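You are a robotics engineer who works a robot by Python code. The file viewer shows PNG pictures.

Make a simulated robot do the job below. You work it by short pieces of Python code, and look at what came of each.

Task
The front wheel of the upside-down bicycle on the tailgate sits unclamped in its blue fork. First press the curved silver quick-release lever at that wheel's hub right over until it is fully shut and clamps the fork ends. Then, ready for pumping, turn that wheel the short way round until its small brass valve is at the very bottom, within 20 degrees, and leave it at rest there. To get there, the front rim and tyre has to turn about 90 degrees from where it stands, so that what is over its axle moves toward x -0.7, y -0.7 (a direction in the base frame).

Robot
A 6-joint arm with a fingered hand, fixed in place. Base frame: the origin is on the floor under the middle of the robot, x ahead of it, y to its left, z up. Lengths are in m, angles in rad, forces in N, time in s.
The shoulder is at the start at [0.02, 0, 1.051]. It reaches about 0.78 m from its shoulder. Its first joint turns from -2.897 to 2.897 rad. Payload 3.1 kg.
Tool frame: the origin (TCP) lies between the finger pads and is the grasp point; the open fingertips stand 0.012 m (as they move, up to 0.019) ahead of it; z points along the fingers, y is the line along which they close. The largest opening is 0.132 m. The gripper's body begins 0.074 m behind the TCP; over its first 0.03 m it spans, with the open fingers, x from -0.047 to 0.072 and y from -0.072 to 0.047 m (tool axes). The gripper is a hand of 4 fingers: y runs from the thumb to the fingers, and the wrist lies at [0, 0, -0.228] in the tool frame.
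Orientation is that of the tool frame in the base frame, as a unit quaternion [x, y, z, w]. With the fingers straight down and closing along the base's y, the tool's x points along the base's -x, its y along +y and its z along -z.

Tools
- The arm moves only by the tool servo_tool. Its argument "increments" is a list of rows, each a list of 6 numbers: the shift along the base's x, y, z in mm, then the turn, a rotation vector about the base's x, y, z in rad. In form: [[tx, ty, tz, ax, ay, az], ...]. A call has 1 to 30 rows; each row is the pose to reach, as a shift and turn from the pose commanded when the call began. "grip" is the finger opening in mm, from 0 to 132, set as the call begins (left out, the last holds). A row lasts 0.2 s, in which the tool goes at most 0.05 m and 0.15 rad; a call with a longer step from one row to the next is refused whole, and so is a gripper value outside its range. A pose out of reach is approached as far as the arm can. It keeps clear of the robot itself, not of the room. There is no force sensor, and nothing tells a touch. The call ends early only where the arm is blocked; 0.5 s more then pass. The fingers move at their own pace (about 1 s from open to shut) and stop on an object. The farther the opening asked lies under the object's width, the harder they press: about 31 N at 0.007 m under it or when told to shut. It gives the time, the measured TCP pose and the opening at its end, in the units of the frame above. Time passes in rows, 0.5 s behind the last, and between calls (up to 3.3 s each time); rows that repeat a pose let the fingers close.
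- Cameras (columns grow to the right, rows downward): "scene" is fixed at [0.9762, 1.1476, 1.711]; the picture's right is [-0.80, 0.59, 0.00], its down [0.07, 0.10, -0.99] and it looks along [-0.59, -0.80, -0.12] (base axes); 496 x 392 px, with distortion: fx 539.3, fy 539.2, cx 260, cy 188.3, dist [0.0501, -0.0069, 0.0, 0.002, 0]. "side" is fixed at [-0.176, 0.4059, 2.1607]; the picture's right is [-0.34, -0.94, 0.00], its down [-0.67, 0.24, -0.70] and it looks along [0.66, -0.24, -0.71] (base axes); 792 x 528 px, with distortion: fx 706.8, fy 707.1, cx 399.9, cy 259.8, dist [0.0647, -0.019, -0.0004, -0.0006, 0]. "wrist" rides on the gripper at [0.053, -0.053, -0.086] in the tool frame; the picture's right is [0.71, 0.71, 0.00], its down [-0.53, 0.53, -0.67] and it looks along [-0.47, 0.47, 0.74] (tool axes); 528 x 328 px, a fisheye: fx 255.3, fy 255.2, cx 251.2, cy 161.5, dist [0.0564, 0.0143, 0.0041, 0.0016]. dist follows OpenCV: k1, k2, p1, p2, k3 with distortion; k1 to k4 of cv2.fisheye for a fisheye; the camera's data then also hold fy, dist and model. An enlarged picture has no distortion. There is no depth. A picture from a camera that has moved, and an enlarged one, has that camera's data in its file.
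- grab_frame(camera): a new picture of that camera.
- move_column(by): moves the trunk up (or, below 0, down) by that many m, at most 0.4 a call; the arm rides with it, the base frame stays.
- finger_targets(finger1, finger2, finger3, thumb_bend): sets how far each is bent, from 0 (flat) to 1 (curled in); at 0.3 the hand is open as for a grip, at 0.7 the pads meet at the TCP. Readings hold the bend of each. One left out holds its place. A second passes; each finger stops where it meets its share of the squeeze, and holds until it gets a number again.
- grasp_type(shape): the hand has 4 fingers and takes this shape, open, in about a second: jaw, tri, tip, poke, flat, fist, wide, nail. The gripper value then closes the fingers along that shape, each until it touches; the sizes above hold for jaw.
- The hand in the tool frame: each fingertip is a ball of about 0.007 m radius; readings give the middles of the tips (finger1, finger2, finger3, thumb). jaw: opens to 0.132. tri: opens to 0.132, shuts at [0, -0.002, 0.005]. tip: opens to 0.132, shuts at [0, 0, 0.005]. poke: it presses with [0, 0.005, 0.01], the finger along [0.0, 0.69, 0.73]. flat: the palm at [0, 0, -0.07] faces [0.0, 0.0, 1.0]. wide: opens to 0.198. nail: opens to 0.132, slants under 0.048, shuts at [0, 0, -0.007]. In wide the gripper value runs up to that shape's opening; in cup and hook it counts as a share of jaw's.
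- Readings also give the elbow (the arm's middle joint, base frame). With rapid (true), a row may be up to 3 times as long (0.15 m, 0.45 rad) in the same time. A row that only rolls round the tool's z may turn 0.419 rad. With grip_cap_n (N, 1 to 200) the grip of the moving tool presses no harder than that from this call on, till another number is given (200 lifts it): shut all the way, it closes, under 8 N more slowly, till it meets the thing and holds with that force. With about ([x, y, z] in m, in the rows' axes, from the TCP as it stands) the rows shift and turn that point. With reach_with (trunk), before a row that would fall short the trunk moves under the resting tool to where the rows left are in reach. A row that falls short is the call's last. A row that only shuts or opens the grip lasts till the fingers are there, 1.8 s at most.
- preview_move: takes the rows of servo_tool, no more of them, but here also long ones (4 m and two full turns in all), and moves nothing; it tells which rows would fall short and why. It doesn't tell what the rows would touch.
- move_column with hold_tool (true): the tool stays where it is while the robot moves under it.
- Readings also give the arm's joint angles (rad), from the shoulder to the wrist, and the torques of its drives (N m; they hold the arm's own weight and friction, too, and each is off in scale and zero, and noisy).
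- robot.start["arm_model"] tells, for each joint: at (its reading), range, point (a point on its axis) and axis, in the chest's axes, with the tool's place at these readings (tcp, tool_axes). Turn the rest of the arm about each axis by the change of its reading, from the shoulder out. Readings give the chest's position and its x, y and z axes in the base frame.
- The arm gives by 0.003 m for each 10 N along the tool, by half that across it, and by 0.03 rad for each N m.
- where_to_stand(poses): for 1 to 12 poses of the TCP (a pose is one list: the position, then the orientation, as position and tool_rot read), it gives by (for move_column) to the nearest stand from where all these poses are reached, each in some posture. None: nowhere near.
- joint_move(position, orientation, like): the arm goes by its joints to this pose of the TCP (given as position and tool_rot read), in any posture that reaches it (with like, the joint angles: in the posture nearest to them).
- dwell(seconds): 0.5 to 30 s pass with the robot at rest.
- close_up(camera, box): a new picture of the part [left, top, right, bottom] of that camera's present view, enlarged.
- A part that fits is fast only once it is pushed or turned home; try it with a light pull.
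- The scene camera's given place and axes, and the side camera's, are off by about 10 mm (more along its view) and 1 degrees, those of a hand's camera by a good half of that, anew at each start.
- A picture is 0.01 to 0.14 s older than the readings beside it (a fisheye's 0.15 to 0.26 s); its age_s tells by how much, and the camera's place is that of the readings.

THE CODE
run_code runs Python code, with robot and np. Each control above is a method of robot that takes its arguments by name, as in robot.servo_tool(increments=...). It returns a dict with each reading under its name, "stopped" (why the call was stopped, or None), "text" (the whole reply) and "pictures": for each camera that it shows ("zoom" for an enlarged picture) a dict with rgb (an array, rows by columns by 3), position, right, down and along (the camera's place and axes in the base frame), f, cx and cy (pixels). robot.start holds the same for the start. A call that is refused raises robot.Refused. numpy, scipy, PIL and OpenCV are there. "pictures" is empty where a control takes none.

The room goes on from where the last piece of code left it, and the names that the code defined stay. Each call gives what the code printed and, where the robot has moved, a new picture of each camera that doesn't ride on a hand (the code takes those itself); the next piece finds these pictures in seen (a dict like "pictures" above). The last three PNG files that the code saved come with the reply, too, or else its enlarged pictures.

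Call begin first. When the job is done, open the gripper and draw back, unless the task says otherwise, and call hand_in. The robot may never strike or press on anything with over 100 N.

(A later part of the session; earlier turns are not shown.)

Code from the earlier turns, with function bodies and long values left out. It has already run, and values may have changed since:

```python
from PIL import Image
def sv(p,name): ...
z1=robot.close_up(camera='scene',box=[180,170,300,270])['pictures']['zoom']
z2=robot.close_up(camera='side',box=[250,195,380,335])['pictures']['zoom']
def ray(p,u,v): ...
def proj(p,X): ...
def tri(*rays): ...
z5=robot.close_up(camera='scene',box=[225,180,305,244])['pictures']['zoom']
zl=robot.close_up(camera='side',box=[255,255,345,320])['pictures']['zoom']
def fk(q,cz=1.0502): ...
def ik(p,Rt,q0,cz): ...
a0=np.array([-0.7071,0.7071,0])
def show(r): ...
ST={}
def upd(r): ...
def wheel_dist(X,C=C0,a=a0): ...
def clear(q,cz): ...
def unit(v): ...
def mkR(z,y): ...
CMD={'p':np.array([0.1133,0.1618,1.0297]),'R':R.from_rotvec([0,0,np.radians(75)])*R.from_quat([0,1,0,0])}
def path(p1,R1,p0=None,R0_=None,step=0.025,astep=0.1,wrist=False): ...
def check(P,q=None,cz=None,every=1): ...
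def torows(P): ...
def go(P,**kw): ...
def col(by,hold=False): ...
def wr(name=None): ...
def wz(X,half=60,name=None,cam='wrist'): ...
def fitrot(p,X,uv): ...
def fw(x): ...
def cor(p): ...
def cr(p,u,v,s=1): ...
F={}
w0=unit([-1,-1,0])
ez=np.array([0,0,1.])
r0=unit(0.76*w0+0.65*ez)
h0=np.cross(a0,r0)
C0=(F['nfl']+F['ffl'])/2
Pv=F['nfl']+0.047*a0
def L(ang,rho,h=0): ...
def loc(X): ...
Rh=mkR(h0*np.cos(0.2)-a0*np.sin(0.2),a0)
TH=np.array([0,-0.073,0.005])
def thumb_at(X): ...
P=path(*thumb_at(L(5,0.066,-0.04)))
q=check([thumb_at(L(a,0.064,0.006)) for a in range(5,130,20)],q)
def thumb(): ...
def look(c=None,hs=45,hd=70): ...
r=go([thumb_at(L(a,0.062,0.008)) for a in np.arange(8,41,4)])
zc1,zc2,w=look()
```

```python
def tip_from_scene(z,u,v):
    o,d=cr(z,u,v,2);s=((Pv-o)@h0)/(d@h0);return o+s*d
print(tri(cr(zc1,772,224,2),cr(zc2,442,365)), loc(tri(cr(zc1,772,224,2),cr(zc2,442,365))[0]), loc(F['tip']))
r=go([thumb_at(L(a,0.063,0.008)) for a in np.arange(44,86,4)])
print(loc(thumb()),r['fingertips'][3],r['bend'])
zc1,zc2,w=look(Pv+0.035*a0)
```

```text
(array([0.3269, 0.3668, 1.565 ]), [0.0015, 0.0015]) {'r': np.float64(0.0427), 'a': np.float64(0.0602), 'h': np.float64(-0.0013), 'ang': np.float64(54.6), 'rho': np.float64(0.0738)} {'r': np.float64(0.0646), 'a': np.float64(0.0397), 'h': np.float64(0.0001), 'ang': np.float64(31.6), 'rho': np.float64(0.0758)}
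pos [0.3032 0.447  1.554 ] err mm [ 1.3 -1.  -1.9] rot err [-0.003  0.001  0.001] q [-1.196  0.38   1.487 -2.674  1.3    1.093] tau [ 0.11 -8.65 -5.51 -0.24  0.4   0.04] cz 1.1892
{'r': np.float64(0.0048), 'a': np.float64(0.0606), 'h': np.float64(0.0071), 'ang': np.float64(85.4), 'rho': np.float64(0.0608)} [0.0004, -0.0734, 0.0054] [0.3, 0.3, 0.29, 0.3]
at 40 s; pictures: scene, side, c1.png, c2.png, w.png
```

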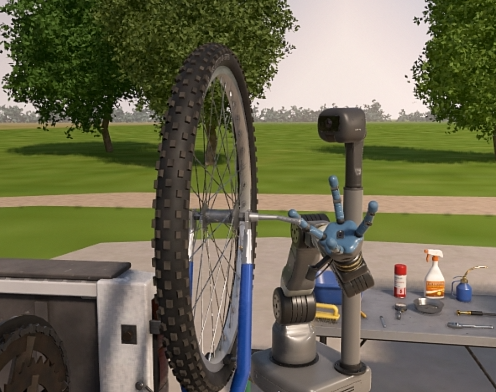

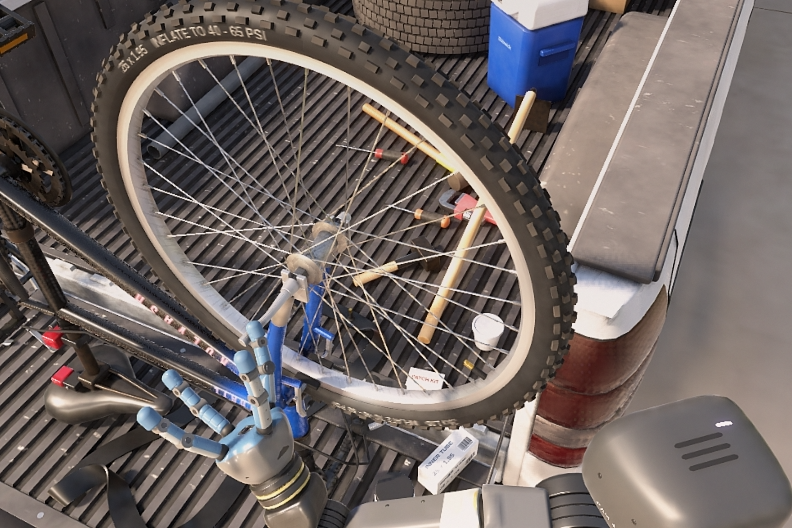

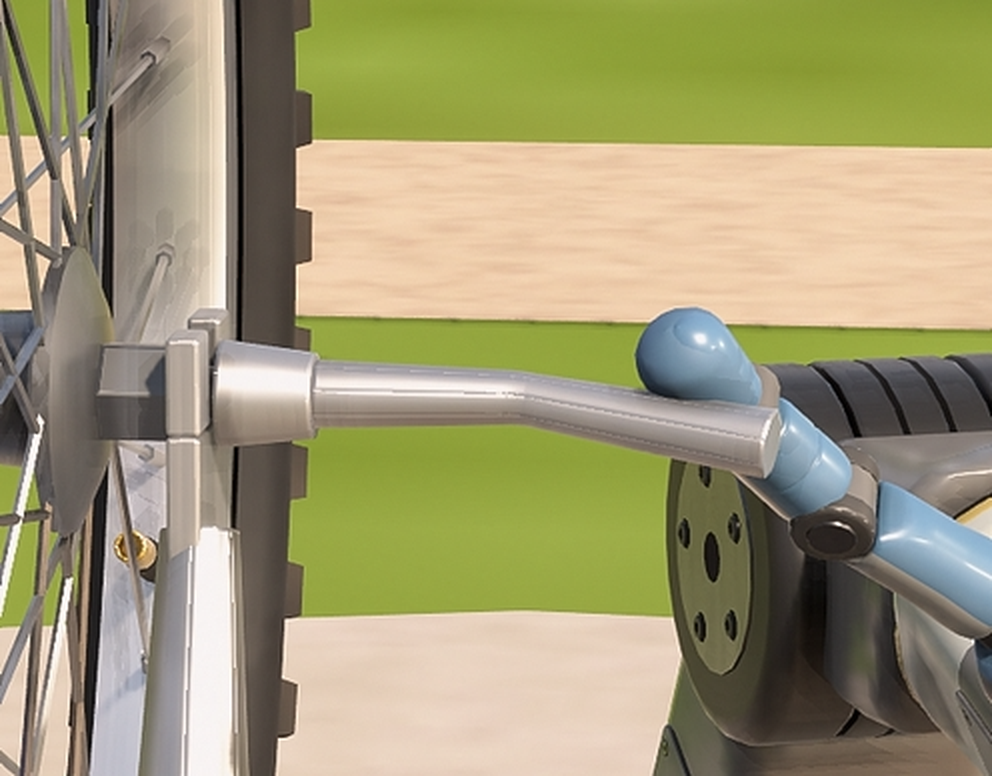

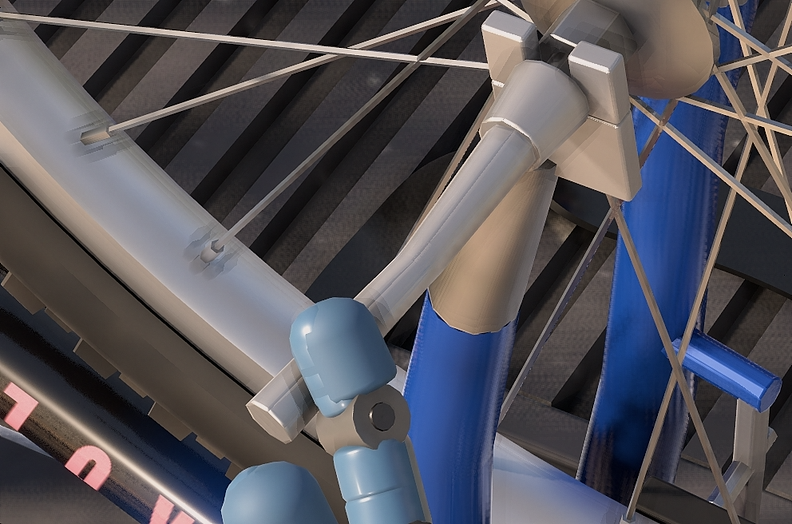

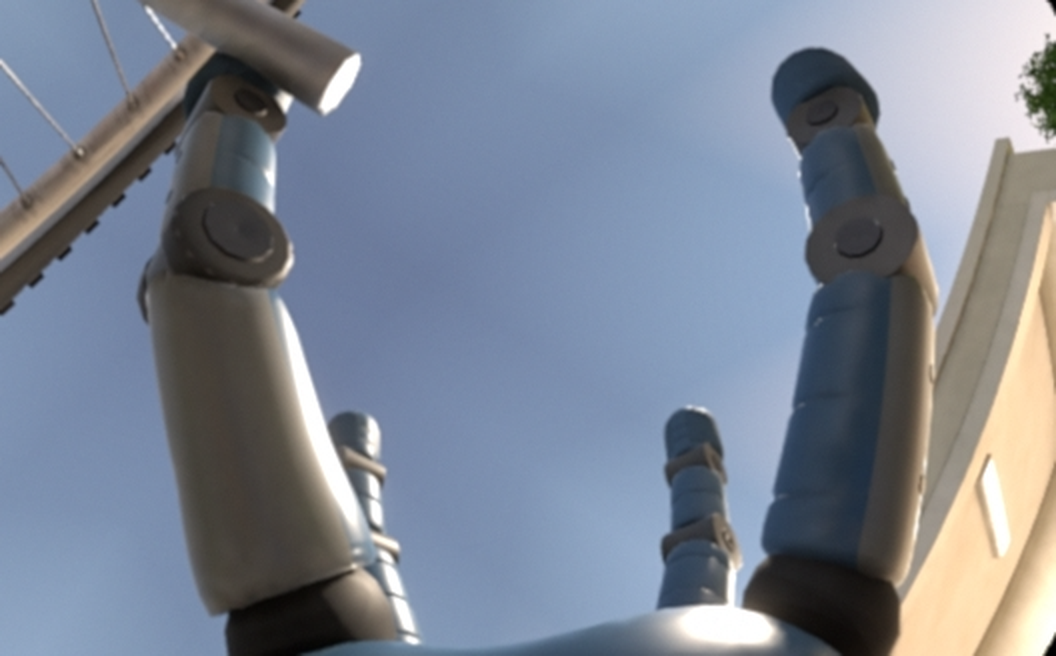

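```python
LOG=[]
def snap(cam='side'):
    g=robot.grab_frame(camera=cam);LOG.append((g.get('time',ST['r']['time']),g['pictures'][cam]));return g['pictures'][cam]
prev=85
for tgt in (117,135,147,157,165):
    n=max(2,int(np.ceil((tgt-prev)/7)))
    r=go([thumb_at(L(a,0.064,0.007)) for a in np.linspace(prev,tgt,n+1)[1:]]);prev=tgt
    defl=np.linalg.norm(np.array(r['fingertips'][3])-TH);err=np.linalg.norm(ST['p']-CMD['p']-[0.0012,-0.001,-0.002])
    print(r['time'],tgt,loc(thumb()),r['fingertips'][3],r['bend'],round(defl,4),round(err,4))
    if r['stopped'] or defl>0.005 or err>0.005: break
snap()
zc1=wz(Pv+0.02*a0-0.03*r0,45,'c1.png',cam='scene');zc2=wz(Pv+0.02*a0-0.03*r0,70,'c2.png',cam='side')
print([t for t,_ in LOG])
```

```text
pos [0.3267 0.4622 1.5303] err mm [ 2.1 -0.5 -1.7] rot err [-0.003  0.001  0.001] q [-1.157  0.482  1.419 -2.698  1.314  1.143] tau [ 0.16 -9.46 -5.43 -0.14  0.41  0.03] cz 1.1892
40.9 117 {'r': np.float64(-0.0314), 'a': np.float64(0.0547), 'h': np.float64(0.0069), 'ang': np.float64(119.8), 'rho': np.float64(0.0631)} [0.0004, -0.0734, 0.0054] [0.3, 0.3, 0.29, 0.3] 0.0007 0.0011
pos [0.3437 0.4619 1.5198] err mm [ 2.1 -1.2 -1.7] rot err [-0.003  0.001  0.001] q [-1.121  0.52   1.4   -2.719  1.318  1.183] tau [-0.1  -9.3  -5.7  -0.23  0.39 -0.01] cz 1.1892
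41.9 135 {'r': np.float64(-0.0472), 'a': np.float64(0.0425), 'h': np.float64(0.0066), 'ang': np.float64(138.0), 'rho': np.float64(0.0635)} [0.0004, -0.0734, 0.0054] [0.3, 0.3, 0.29, 0.3] 0.0007 0.0009
pos [0.3538 0.4591 1.5139] err mm [ 0.3 -1.1 -2.1] rot err [-0.003  0.001  0.001] q [-1.094  0.538  1.393 -2.735  1.316  1.21 ] tau [ -0.21 -10.25  -5.58  -0.15   0.46  -0.04] cz 1.1892
42.8 147 {'r': np.float64(-0.0549), 'a': np.float64(0.0333), 'h': np.float64(0.0055), 'ang': np.float64(148.7), 'rho': np.float64(0.0642)} [0.0004, -0.0734, 0.0054] [0.3, 0.3, 0.29, 0.3] 0.0007 0.0009
pos [0.3641 0.4558 1.511 ] err mm [ 0.8 -0.3 -1.6] rot err [-0.003  0.001  0.001] q [-1.07   0.543  1.398 -2.751  1.318  1.236] tau [ 0.24 -9.45 -5.8  -0.25  0.41  0.  ] cz 1.1892
43.5 157 {'r': np.float64(-0.0606), 'a': np.float64(0.0237), 'h': np.float64(0.0065), 'ang': np.float64(158.6), 'rho': np.float64(0.065)} [0.0004, -0.0734, 0.0054] [0.3, 0.3, 0.29, 0.3] 0.0007 0.0009
pos [0.3719 0.452  1.5078] err mm [ 1.1  0.3 -2.9] rot err [-0.003  0.001  0.001] q [-1.051  0.545  1.403 -2.763  1.318  1.257] tau [  0.16 -10.32  -5.37  -0.24   0.51   0.01] cz 1.1892
44.1 165 {'r': np.float64(-0.0648), 'a': np.float64(0.0155), 'h': np.float64(0.0059), 'ang': np.float64(166.5), 'rho': np.float64(0.0666)} [0.0004, -0.0734, 0.0054] [0.3, 0.3, 0.29, 0.3] 0.0007 0.0016
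[44.1]
at 44 s; pictures: scene, side, c1.png, c2.png
```

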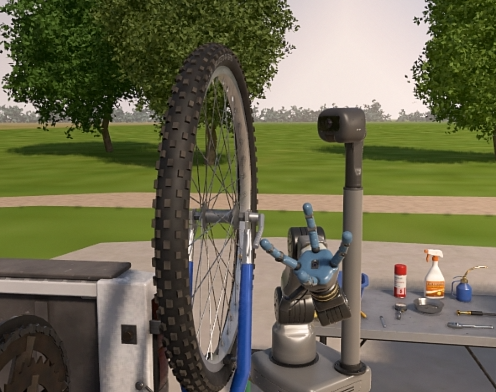

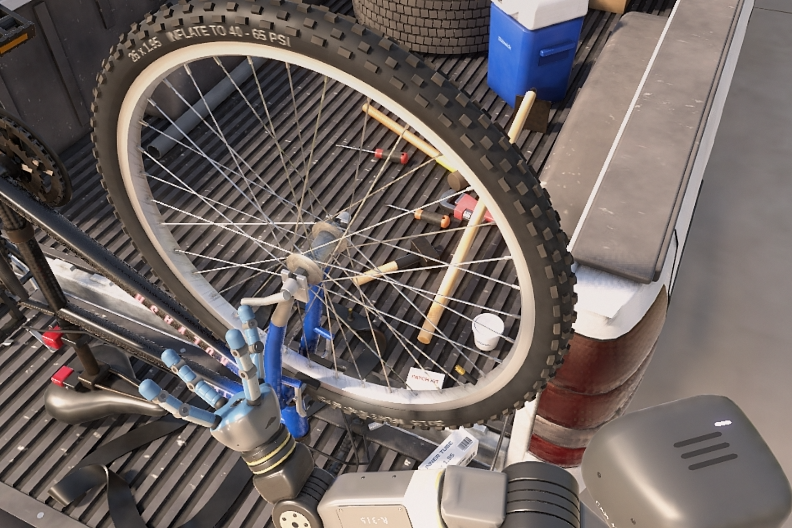

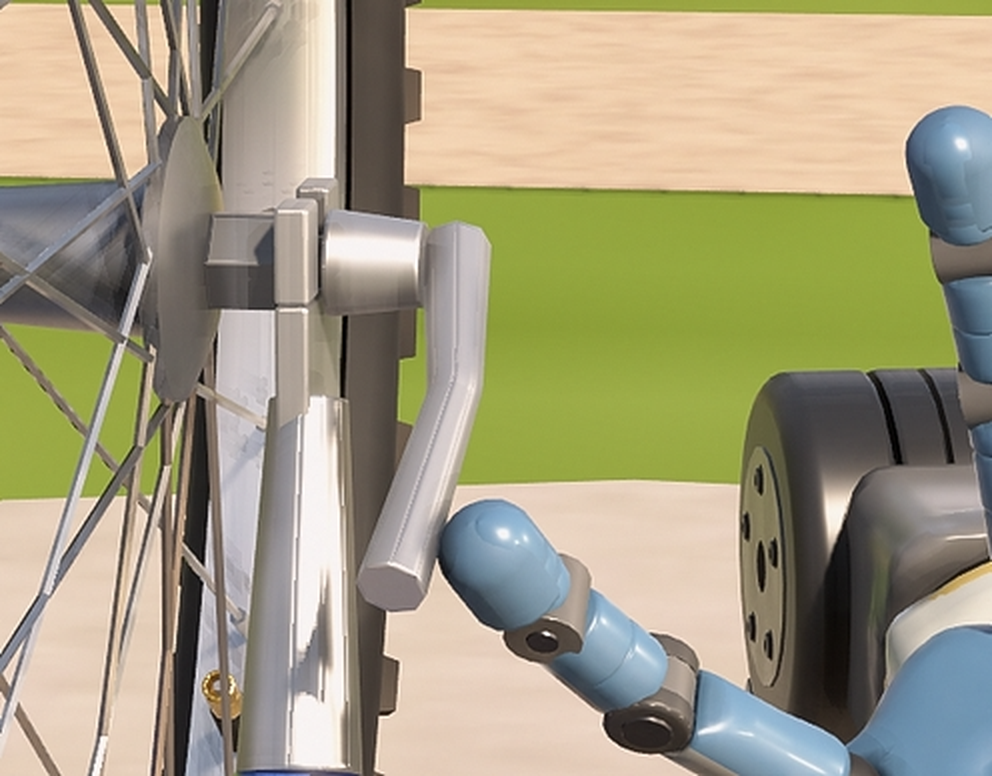

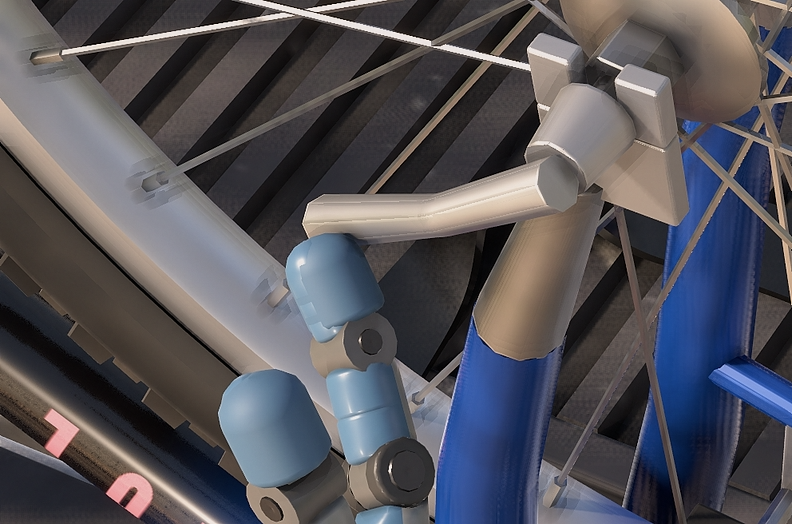

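```python
for nm,a,b in [('tip',(392,588),(312,215)),('bend',(455,378),(440,215)),('root',(460,237),(556,183))]:
    X,e=tri(cr(zc1,*a,2),cr(zc2,*b));print(nm,X,e,loc(X))
def lever_tip_px():
    return wz(Pv+0.02*a0-0.03*r0,45,None,cam='scene')
Z=[]
for tgt in (169,173,177):
    r=go([thumb_at(L(tgt,0.062,0.008))]*2)
    defl=np.linalg.norm(np.array(r['fingertips'][3])-TH);err=np.linalg.norm(ST['p']-CMD['p']-[0.0012,-0.001,-0.002])
    print(r['time'],tgt,loc(thumb()),r['fingertips'][3],r['bend'],round(defl,4),round(err,4))
    Z.append(robot.close_up(camera='scene',box=[225,195,295,255])['pictures']['zoom'])
    if r['stopped'] or defl>0.005 or err>0.005: break
Image.fromarray(np.hstack([z['rgb'] for z in Z])).save('seq.png')
zc2=wz(Pv+0.02*a0-0.03*r0,70,'c2.png',cam='side')
```

```text
tip [0.4388 0.3946 1.4969] [0.002, 0.002] {'r': np.float64(-0.0766), 'a': np.float64(0.0006), 'h': np.float64(0.0111), 'ang': np.float64(179.5), 'rho': np.float64(0.0766)}
bend [0.4065 0.3689 1.5228] [0.0011, 0.0011] {'r': np.float64(-0.0287), 'a': np.float64(0.0053), 'h': np.float64(0.0041), 'ang': np.float64(169.5), 'rho': np.float64(0.0291)}
root [0.3889 0.3457 1.5419] [0.0016, 0.0016] {'r': np.float64(0.0056), 'a': np.float64(0.0014), 'h': np.float64(-0.0001), 'ang': np.float64(13.7), 'rho': np.float64(0.0058)}
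pos [0.3746 0.4501 1.5082] err mm [ 0.5  1.8 -3.9] rot err [-0.006  0.002  0.002] q [-1.04   0.541  1.403 -2.768  1.311  1.265] tau [  0.91 -10.73  -5.92   0.03   0.64   0.  ] cz 1.1906
44.6 169 {'r': np.float64(-0.0646), 'a': np.float64(0.0143), 'h': np.float64(0.0077), 'ang': np.float64(167.5), 'rho': np.float64(0.0662)} [0.0001, -0.0712, 0.006] [0.3, 0.3, 0.29, 0.3] 0.0021 0.0035
pos [0.3759 0.4475 1.5079] err mm [-1.6  1.9 -3.8] rot err [-0.003  0.001  0.001] q [-1.033  0.536  1.415 -2.772  1.314  1.272] tau [  2.52 -10.7   -6.05   0.54   0.87  -0.04] cz 1.1894
45.5 173 {'r': np.float64(-0.0647), 'a': np.float64(0.013), 'h': np.float64(0.0087), 'ang': np.float64(168.6), 'rho': np.float64(0.066)} [0.0006, -0.0694, 0.0076] [0.3, 0.3, 0.29, 0.3] 0.0045 0.0044
pos [0.3763 0.447  1.5079] err mm [-4.4  4.2 -3.5] rot err [-0.003  0.001  0.001] q [-1.028  0.532  1.419 -2.775  1.312  1.279] tau [  4.97 -11.52  -6.39   1.22   1.23  -0.02] cz 1.1897
46.4 177 {'r': np.float64(-0.0646), 'a': np.float64(0.0124), 'h': np.float64(0.0086), 'ang': np.float64(169.2), 'rho': np.float64(0.0658)} [0.0006, -0.0694, 0.0076] [0.3, 0.3, 0.29, 0.31] 0.0045 0.0078
at 46 s; pictures: scene, side, seq.png, c2.png
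```

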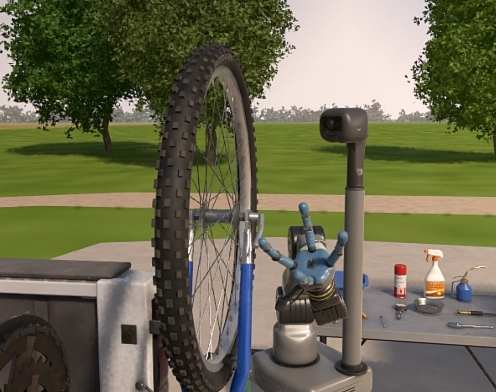

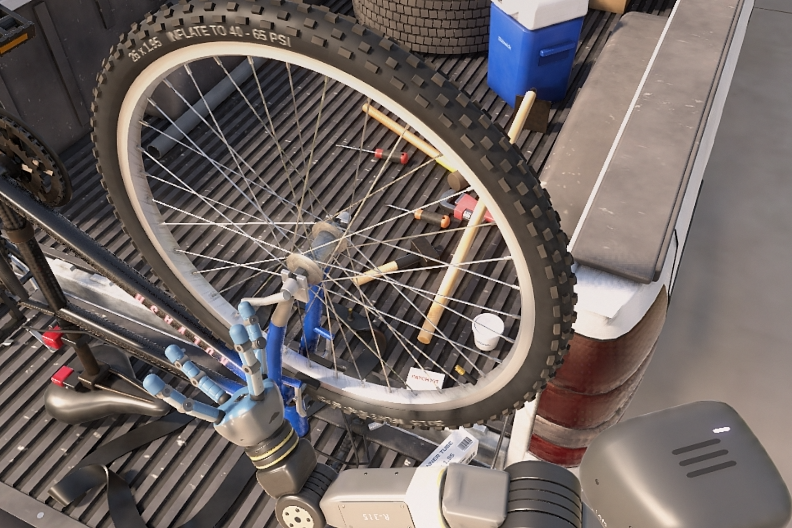

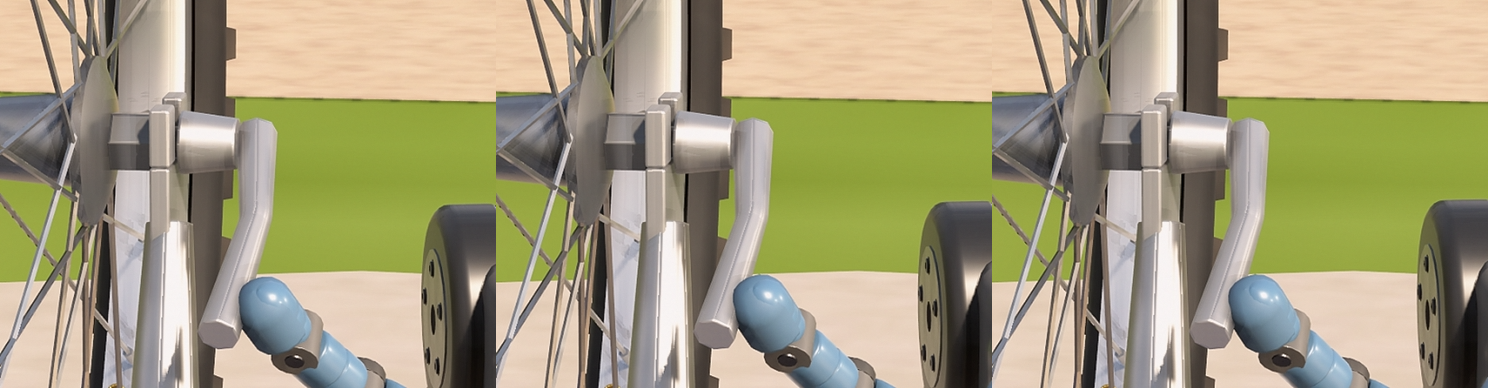

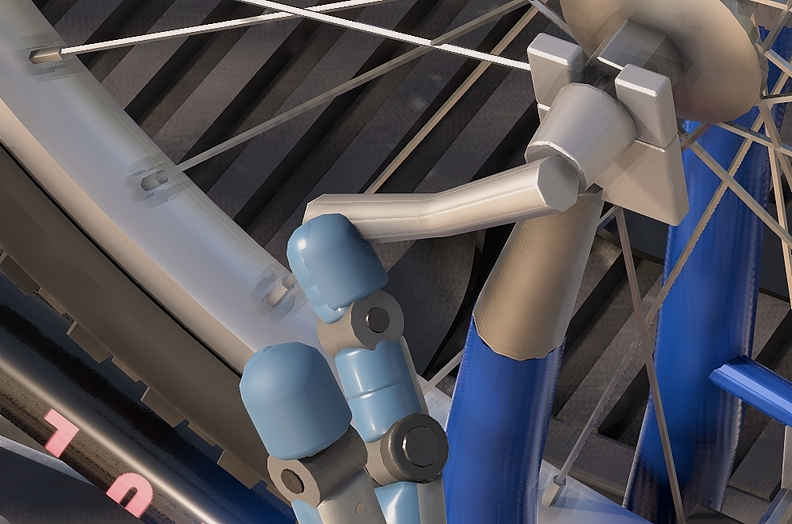

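```python
r=go([thumb_at(L(a,0.064,0.008)) for a in (170,160,150)])
n1=robot.close_up(camera='scene',box=[180,170,300,270])['pictures']['zoom']
n5=robot.close_up(camera='scene',box=[225,180,305,244])['pictures']['zoom']
n2=robot.close_up(camera='side',box=[250,195,380,335])['pictures']['zoom']
nl=robot.close_up(camera='side',box=[255,255,345,320])['pictures']['zoom']
Image.fromarray(np.vstack([np.hstack([z1['rgb'],n1['rgb']]),np.hstack([z5['rgb'],n5['rgb']])])).resize((1488,1164),Image.LANCZOS).save('cmp1.png')
Image.fromarray(np.vstack([np.hstack([z2['rgb'],n2['rgb']]),np.hstack([zl['rgb'],nl['rgb']])])).save('cmp2.png')
```

```text
pos [0.3591 0.4588 1.5143] err mm [ 2.2 -0.8 -1.3] rot err [-0.003  0.001  0.001] q [-1.086  0.541  1.389 -2.74   1.314  1.218] tau [ 0.23 -9.53 -5.87 -0.26  0.47 -0.01] cz 1.1902
at 47 s; pictures: scene, side, cmp1.png, cmp2.png
```

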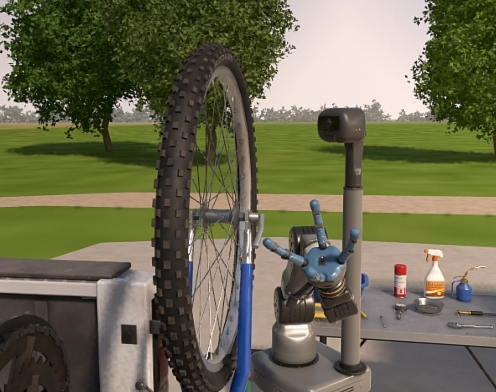

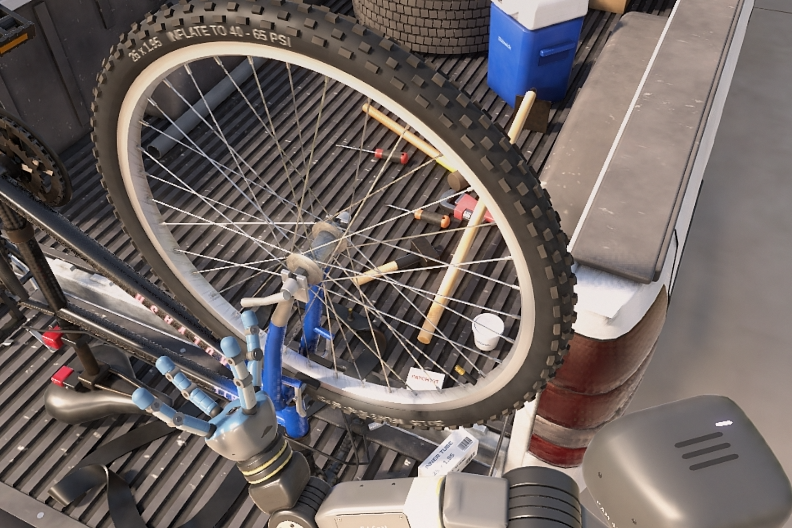

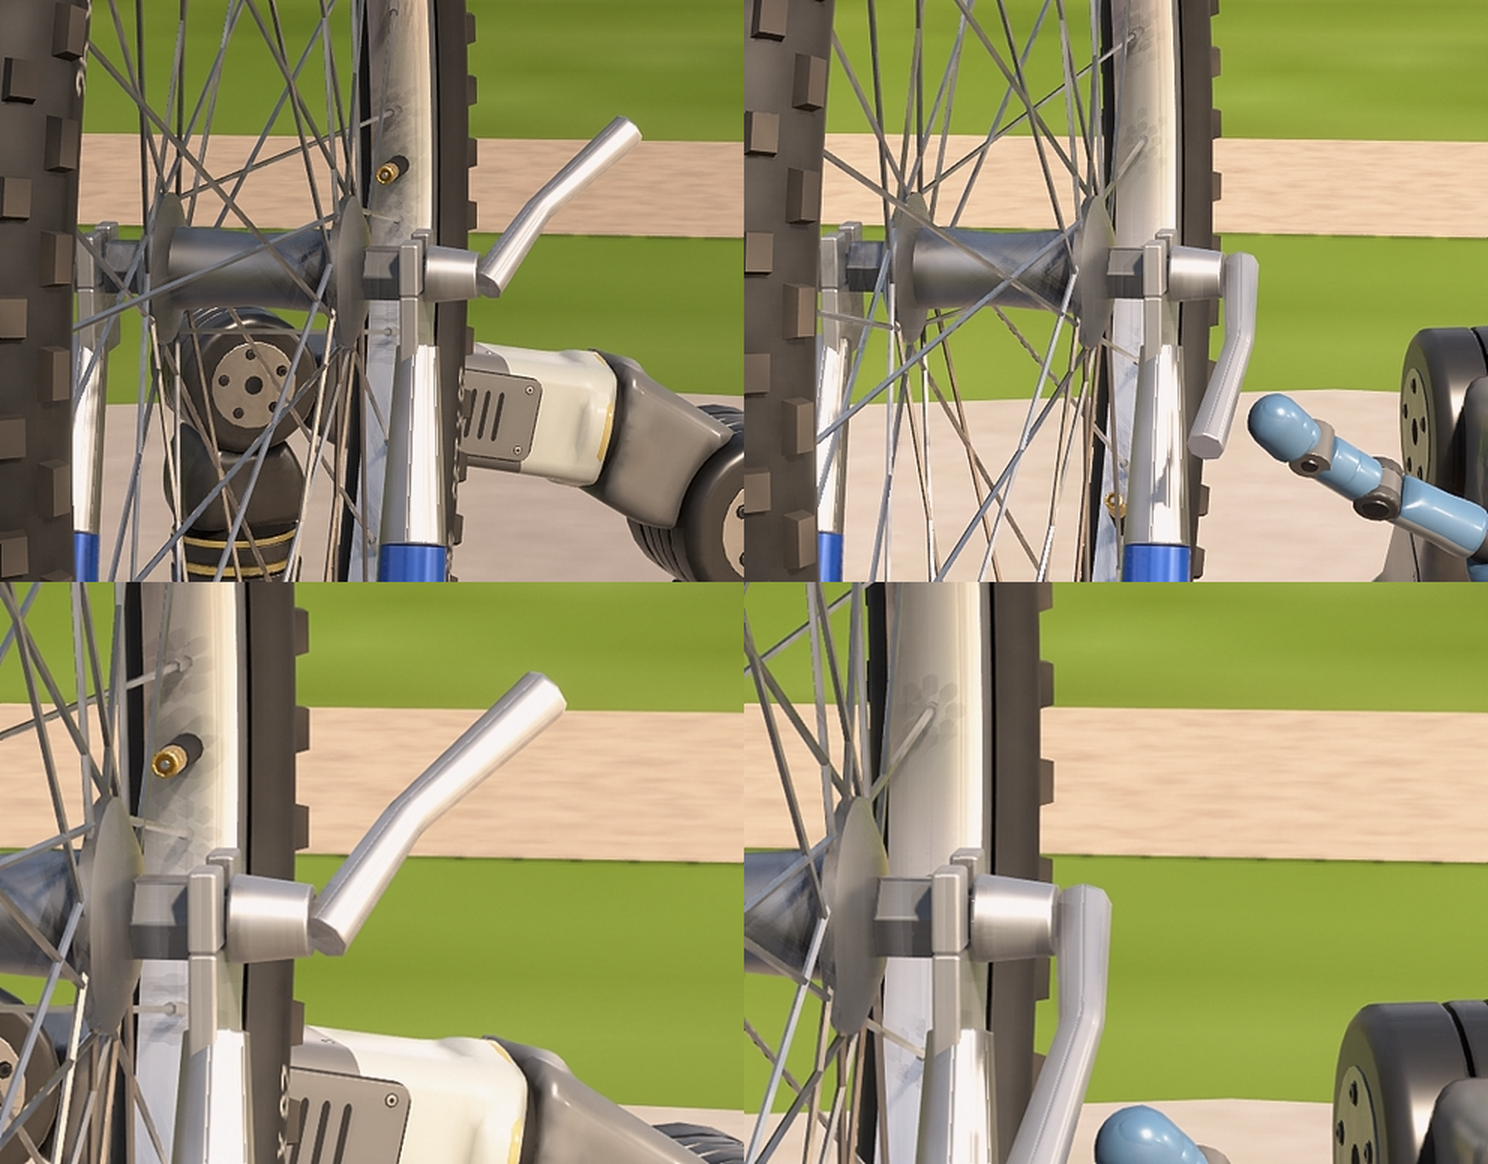

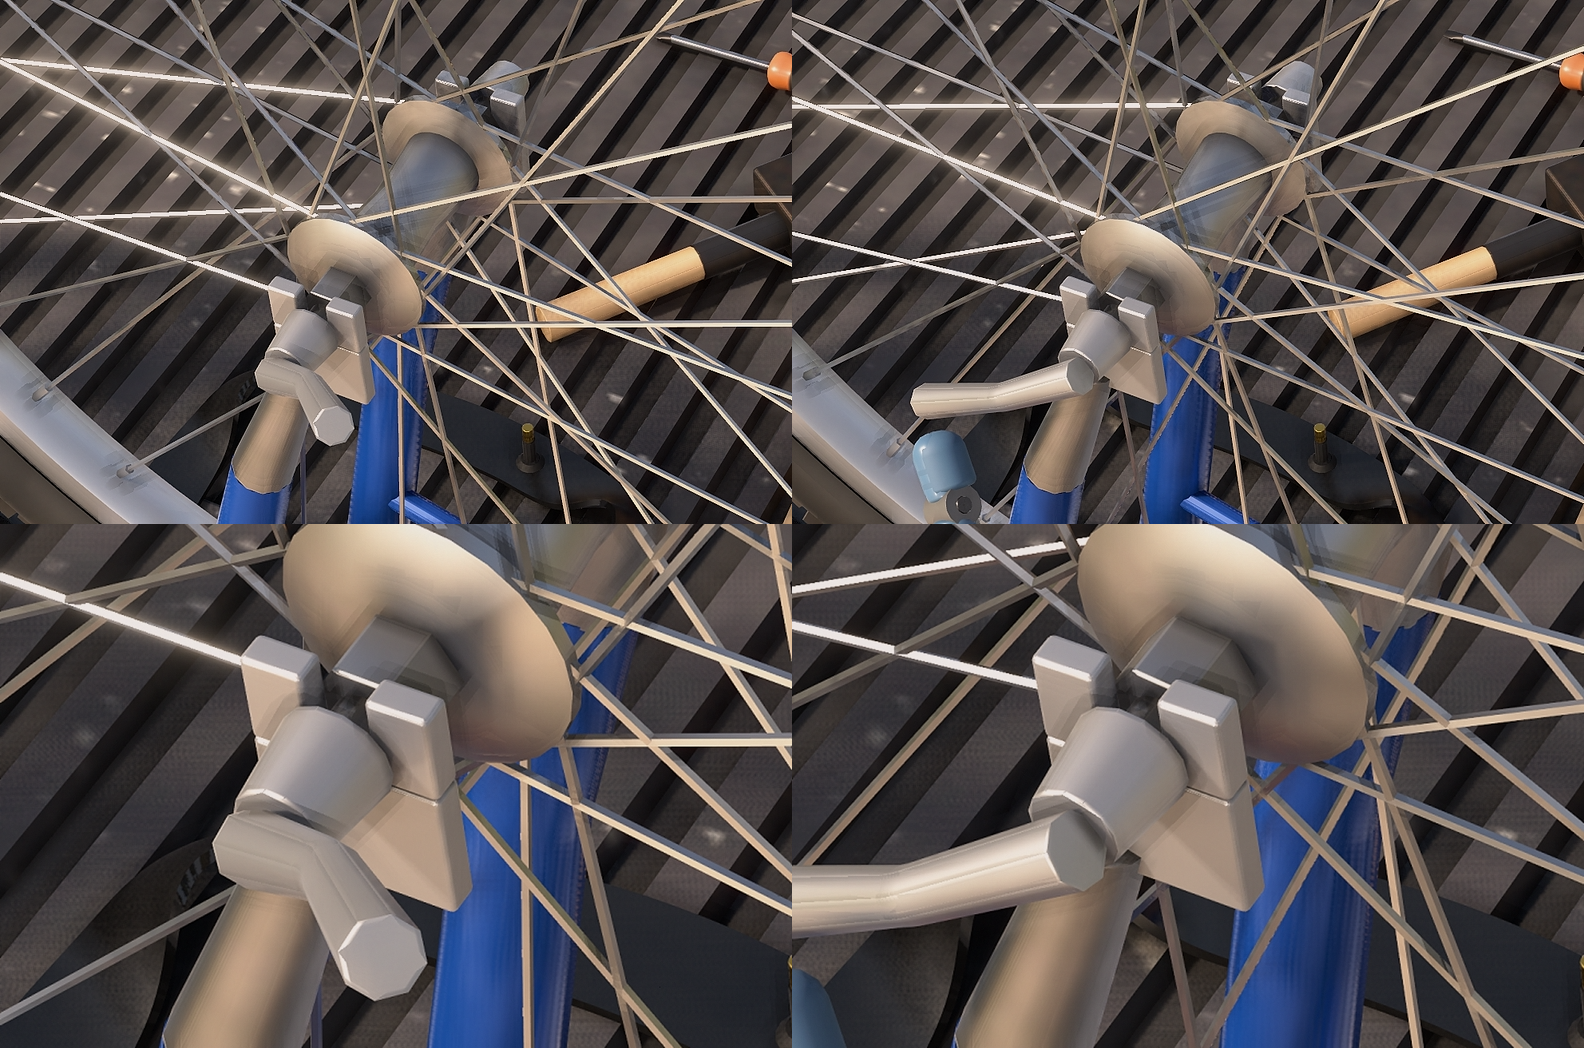

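```python
tipC=np.array([0.4388,0.3946,1.4969]);bendC=np.array([0.4065,0.3689,1.5228])
r1=-(tipC-Pv);r1=unit(r1-a0*(r1@a0));h1=np.cross(a0,r1);print(r1,h1)
Xc=tipC+0.016*unit(bendC-tipC)
tl=np.radians(36);zt=-a0*np.cos(tl)+h1*np.sin(tl);up=h1*np.cos(tl)+a0*np.sin(tl)
Rp=mkR(zt,r1+up)
# lower pair of tips straight out from the lever
def press_pose(gap,dh=-0.001): return (Xc+(0.0125+gap)*a0+dh*h1+0.005*up-0.005*zt,Rp)
go(path(CMD['p']+0.025*a0-0.02*h0,CMD['R']),grip=132)
col(0.06,hold=True)
r=go([(CMD['p'],CMD['R'])]*2,grip=0);print(r['fingertips'])
P=path(*press_pose(0.025),step=0.015)
q=check(P,every=2);check([press_pose(-0.03)],q)
print(robot.preview_move(increments=torows(P+[press_pose(0),press_pose(-0.03)]))['text'])
```

```text
[-0.5977 -0.5977  0.5342] [0.3778 0.3778 0.8453]
pos [0.3303 0.4678 1.4973] err mm [ 0.2 -0.3 -3.1] rot err [-0.002  0.    -0.002] q [-1.15   0.541  1.447 -2.709  1.391  1.187] tau [-0.2  -9.39 -5.59 -0.24  0.39 -0.08] cz 1.1902
None [0.3322 0.4676 1.4969] [0.3301 0.4681 1.5004] 1.2497
pos [0.3326 0.4669 1.4972] err mm [ 2.5 -1.2 -3.2] rot err [-0.003  0.001  0.001] q [-1.15   0.625  1.536 -2.716  1.548  1.258] tau [ -0.05 -10.05  -5.21  -0.23   0.47  -0.02] cz 1.2496
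[[0.0047, 0.0005, 0.0061], [0.0, 0.0082, 0.0067], [-0.0057, 0.0002, 0.0061], [-0.0004, -0.0505, 0.006]]
0 [0.336 0.464 1.501] [-1.16  0.68  1.45 -2.67  1.57  1.31] 0.0 {'upper': 0.09, 'fore': 0.124, 'wrist': 0.14, 'fing': 0.132, 'cam': 0.114}
2 [0.347 0.455 1.502] [-1.17  0.75  1.32 -2.57  1.62  1.41] 0.0 {'upper': 0.094, 'fore': 0.132, 'wrist': 0.135, 'fing': 0.121, 'cam': 0.119}
4 [0.358 0.447 1.503] [-1.18  0.82  1.17 -2.47  1.64  1.5 ] 0.0 {'upper': 0.099, 'fore': 0.139, 'wrist': 0.13, 'fing': 0.111, 'cam': 0.125}
6 [0.369 0.439 1.503] [-1.19  0.89  1.   -2.36  1.64  1.57] 0.0 {'upper': 0.103, 'fore': 0.146, 'wrist': 0.125, 'fing': 0.1, 'cam': 0.13}
8 [0.38  0.43  1.504] [-1.19  0.97  0.79 -2.26  1.62  1.61] 0.0 {'upper': 0.107, 'fore': 0.152, 'wrist': 0.119, 'fing': 0.089, 'cam': 0.135}
10 [0.391 0.422 1.505] [-1.2   1.11  0.45 -2.15  1.57  1.59] 0.0 {'upper': 0.114, 'fore': 0.156, 'wrist': 0.113, 'fing': 0.078, 'cam': 0.138}
11 [0.397 0.418 1.505] [-1.2   1.19  0.25 -2.09  1.53  1.56] 0.0032 {'upper': 0.118, 'fore': 0.157, 'wrist': 0.107, 'fing': 0.071, 'cam': 0.138}
0 [0.436 0.379 1.505] [-1.1   0.96  0.7  -2.09  1.56  1.79] 0.0 {'upper': 0.087, 'fore': 0.12, 'wrist': 0.054, 'fing': 0.017, 'cam': 0.084}
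every row is in reach
fingertips at the last pose, as now bent (base frame): [[0.445, 0.381, 1.507], [0.439, 0.376, 1.515], [0.441, 0.37, 1.506], [0.461, 0.373, 1.472]]
at 57 s; pictures: scene, side
```

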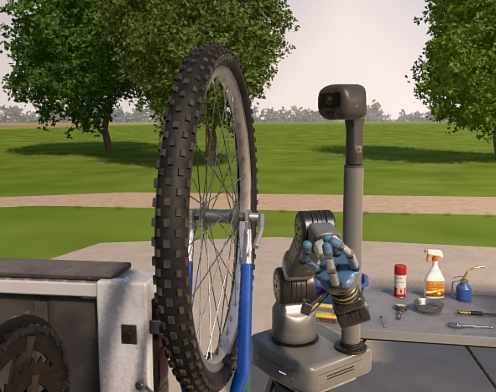

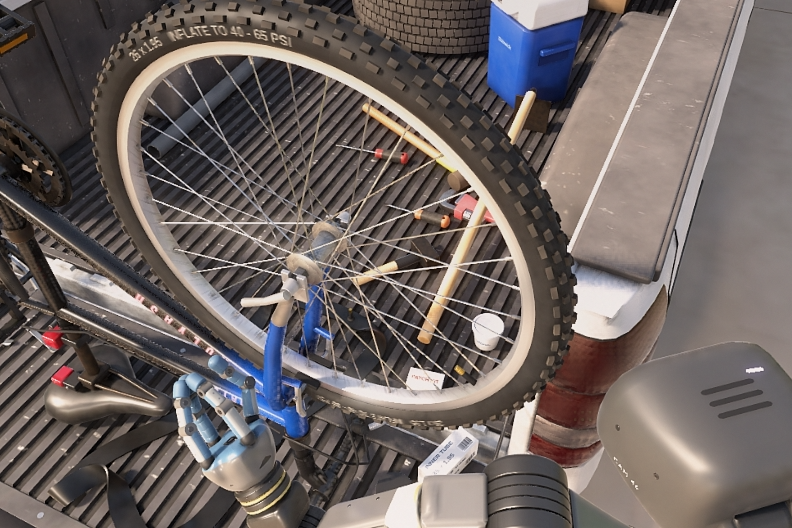

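```python
r=go([(CMD['p'],CMD['R'])]*6,grip=0);print(r['fingertips'],r['bend'],r['grip_width'])
u=unit(h1*0.9-r1*0.42)
tl=np.radians(40);zt=-a0*np.cos(tl)+u*np.sin(tl)
rr=unit(r1-zt*(r1@zt));up=np.cross(rr,zt);up=up*np.sign(up@h1)
Rp=mkR(zt,rr+up);print(zt,rr,up)
P=path(*press_pose(0.02),step=0.015)
q=check(P,every=3);check([press_pose(0),press_pose(-0.03)],q)
w=wr('w.png')
```

```text
pos [0.3326 0.4669 1.4973] err mm [ 2.5 -1.2 -3.1] rot err [-0.003  0.001  0.001] q [-1.15   0.625  1.536 -2.716  1.548  1.258] tau [ -0.02 -10.16  -5.35  -0.22   0.48  -0.02] cz 1.2496
[[0.0038, -0.0003, 0.0061], [0.0004, 0.0056, 0.0055], [-0.0039, 0.0001, 0.0046], [0.0006, -0.0064, 0.0053]] [0.71, 0.7, 0.71, 0.7] 0.0
[ 0.9242 -0.1592  0.3472] [-0.3601 -0.6661  0.6532] [-0.1273  0.7287  0.6729]
0 [0.336 0.464 1.501] [-1.16  0.66  1.47 -2.65  1.56  1.31] 0.0 {'upper': 0.09, 'fore': 0.124, 'wrist': 0.14, 'fing': 0.131, 'cam': 0.115}
3 [0.353 0.45  1.502] [-1.19  0.71  1.34 -2.47  1.56  1.47] 0.0 {'upper': 0.096, 'fore': 0.135, 'wrist': 0.132, 'fing': 0.114, 'cam': 0.125}
6 [0.371 0.436 1.504] [-1.21  0.73  1.2  -2.28  1.54  1.61] 0.0 {'upper': 0.1, 'fore': 0.142, 'wrist': 0.122, 'fing': 0.097, 'cam': 0.136}
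9 [0.388 0.422 1.505] [-1.21  0.74  1.07 -2.08  1.49  1.73] 0.0 {'upper': 0.102, 'fore': 0.144, 'wrist': 0.11, 'fing': 0.079, 'cam': 0.144}
11 [0.4   0.413 1.506] [-1.21  0.73  0.98 -1.95  1.44  1.79] 0.0 {'upper': 0.101, 'fore': 0.141, 'wrist': 0.1, 'fing': 0.066, 'cam': 0.146}
0 [0.414 0.399 1.506] [-1.17  0.69  1.05 -1.96  1.42  1.83] 0.0 {'upper': 0.092, 'fore': 0.128, 'wrist': 0.08, 'fing': 0.046, 'cam': 0.126}
1 [0.435 0.378 1.506] [-1.11  0.64  1.14 -1.98  1.38  1.89] 0.0 {'upper': 0.08, 'fore': 0.109, 'wrist': 0.05, 'fing': 0.016, 'cam': 0.096}
at 59 s; pictures: scene, side, w.png
```

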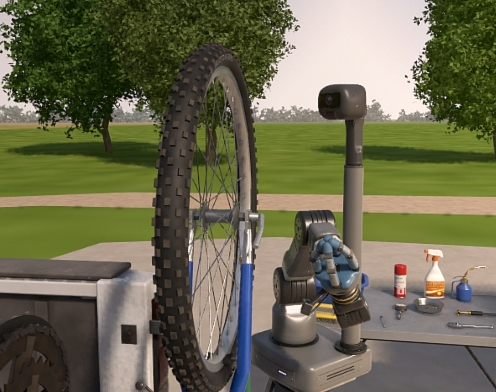

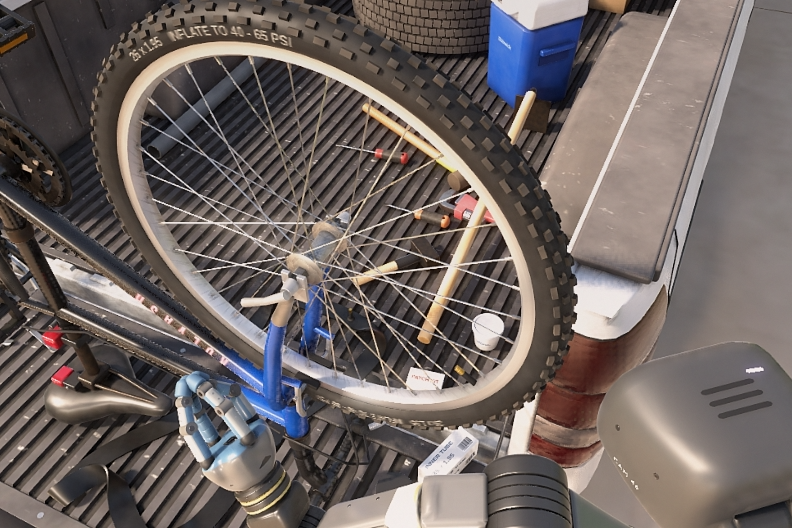

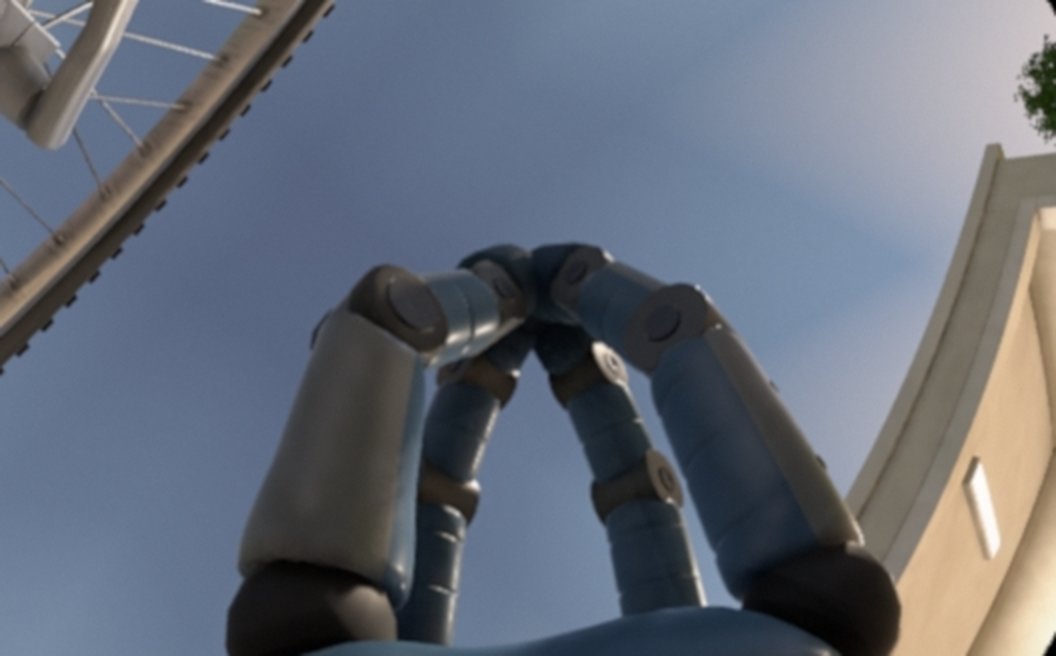

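```python
bias=np.array([0.0015,-0.0008,-0.0025])
def pp(gap,dh=-0.001):
    p,Rr=press_pose(gap,dh);return p-bias,Rr
r=go(path(*pp(0.025),step=0.015)+[pp(0.018),pp(0.012)])
def loc1(X):
    d=np.array(X)-Xc;return np.array([d@r1,d@a0,d@h1]).round(4)
print([loc1(ST['p']+ST['R'].apply(t)) for t in r['fingertips']])
zc1,zc2,w=look(Xc+0.015*a0)
print(proj(cor(w),[tipC,bendC])*2)
```

```text
pos [0.4065 0.4073 1.5061] err mm [ 2.8 -1.  -2.6] rot err [ 0.001 -0.001 -0.001] q [-1.194  0.702  1.028 -1.96   1.44   1.81 ] tau [  0.03 -10.71  -5.67  -0.55   0.16  -0.01] cz 1.2496
[array([-0.0037,  0.0277,  0.0054]), array([0.0028, 0.0278, 0.0076]), array([0.0022, 0.0245, 0.0014]), array([-0.0055,  0.0248, -0.0006])]
[[452.0904 209.1033]
 [468.0059 383.6092]]
at 63 s; pictures: scene, side, c1.png, c2.png, w.png
```

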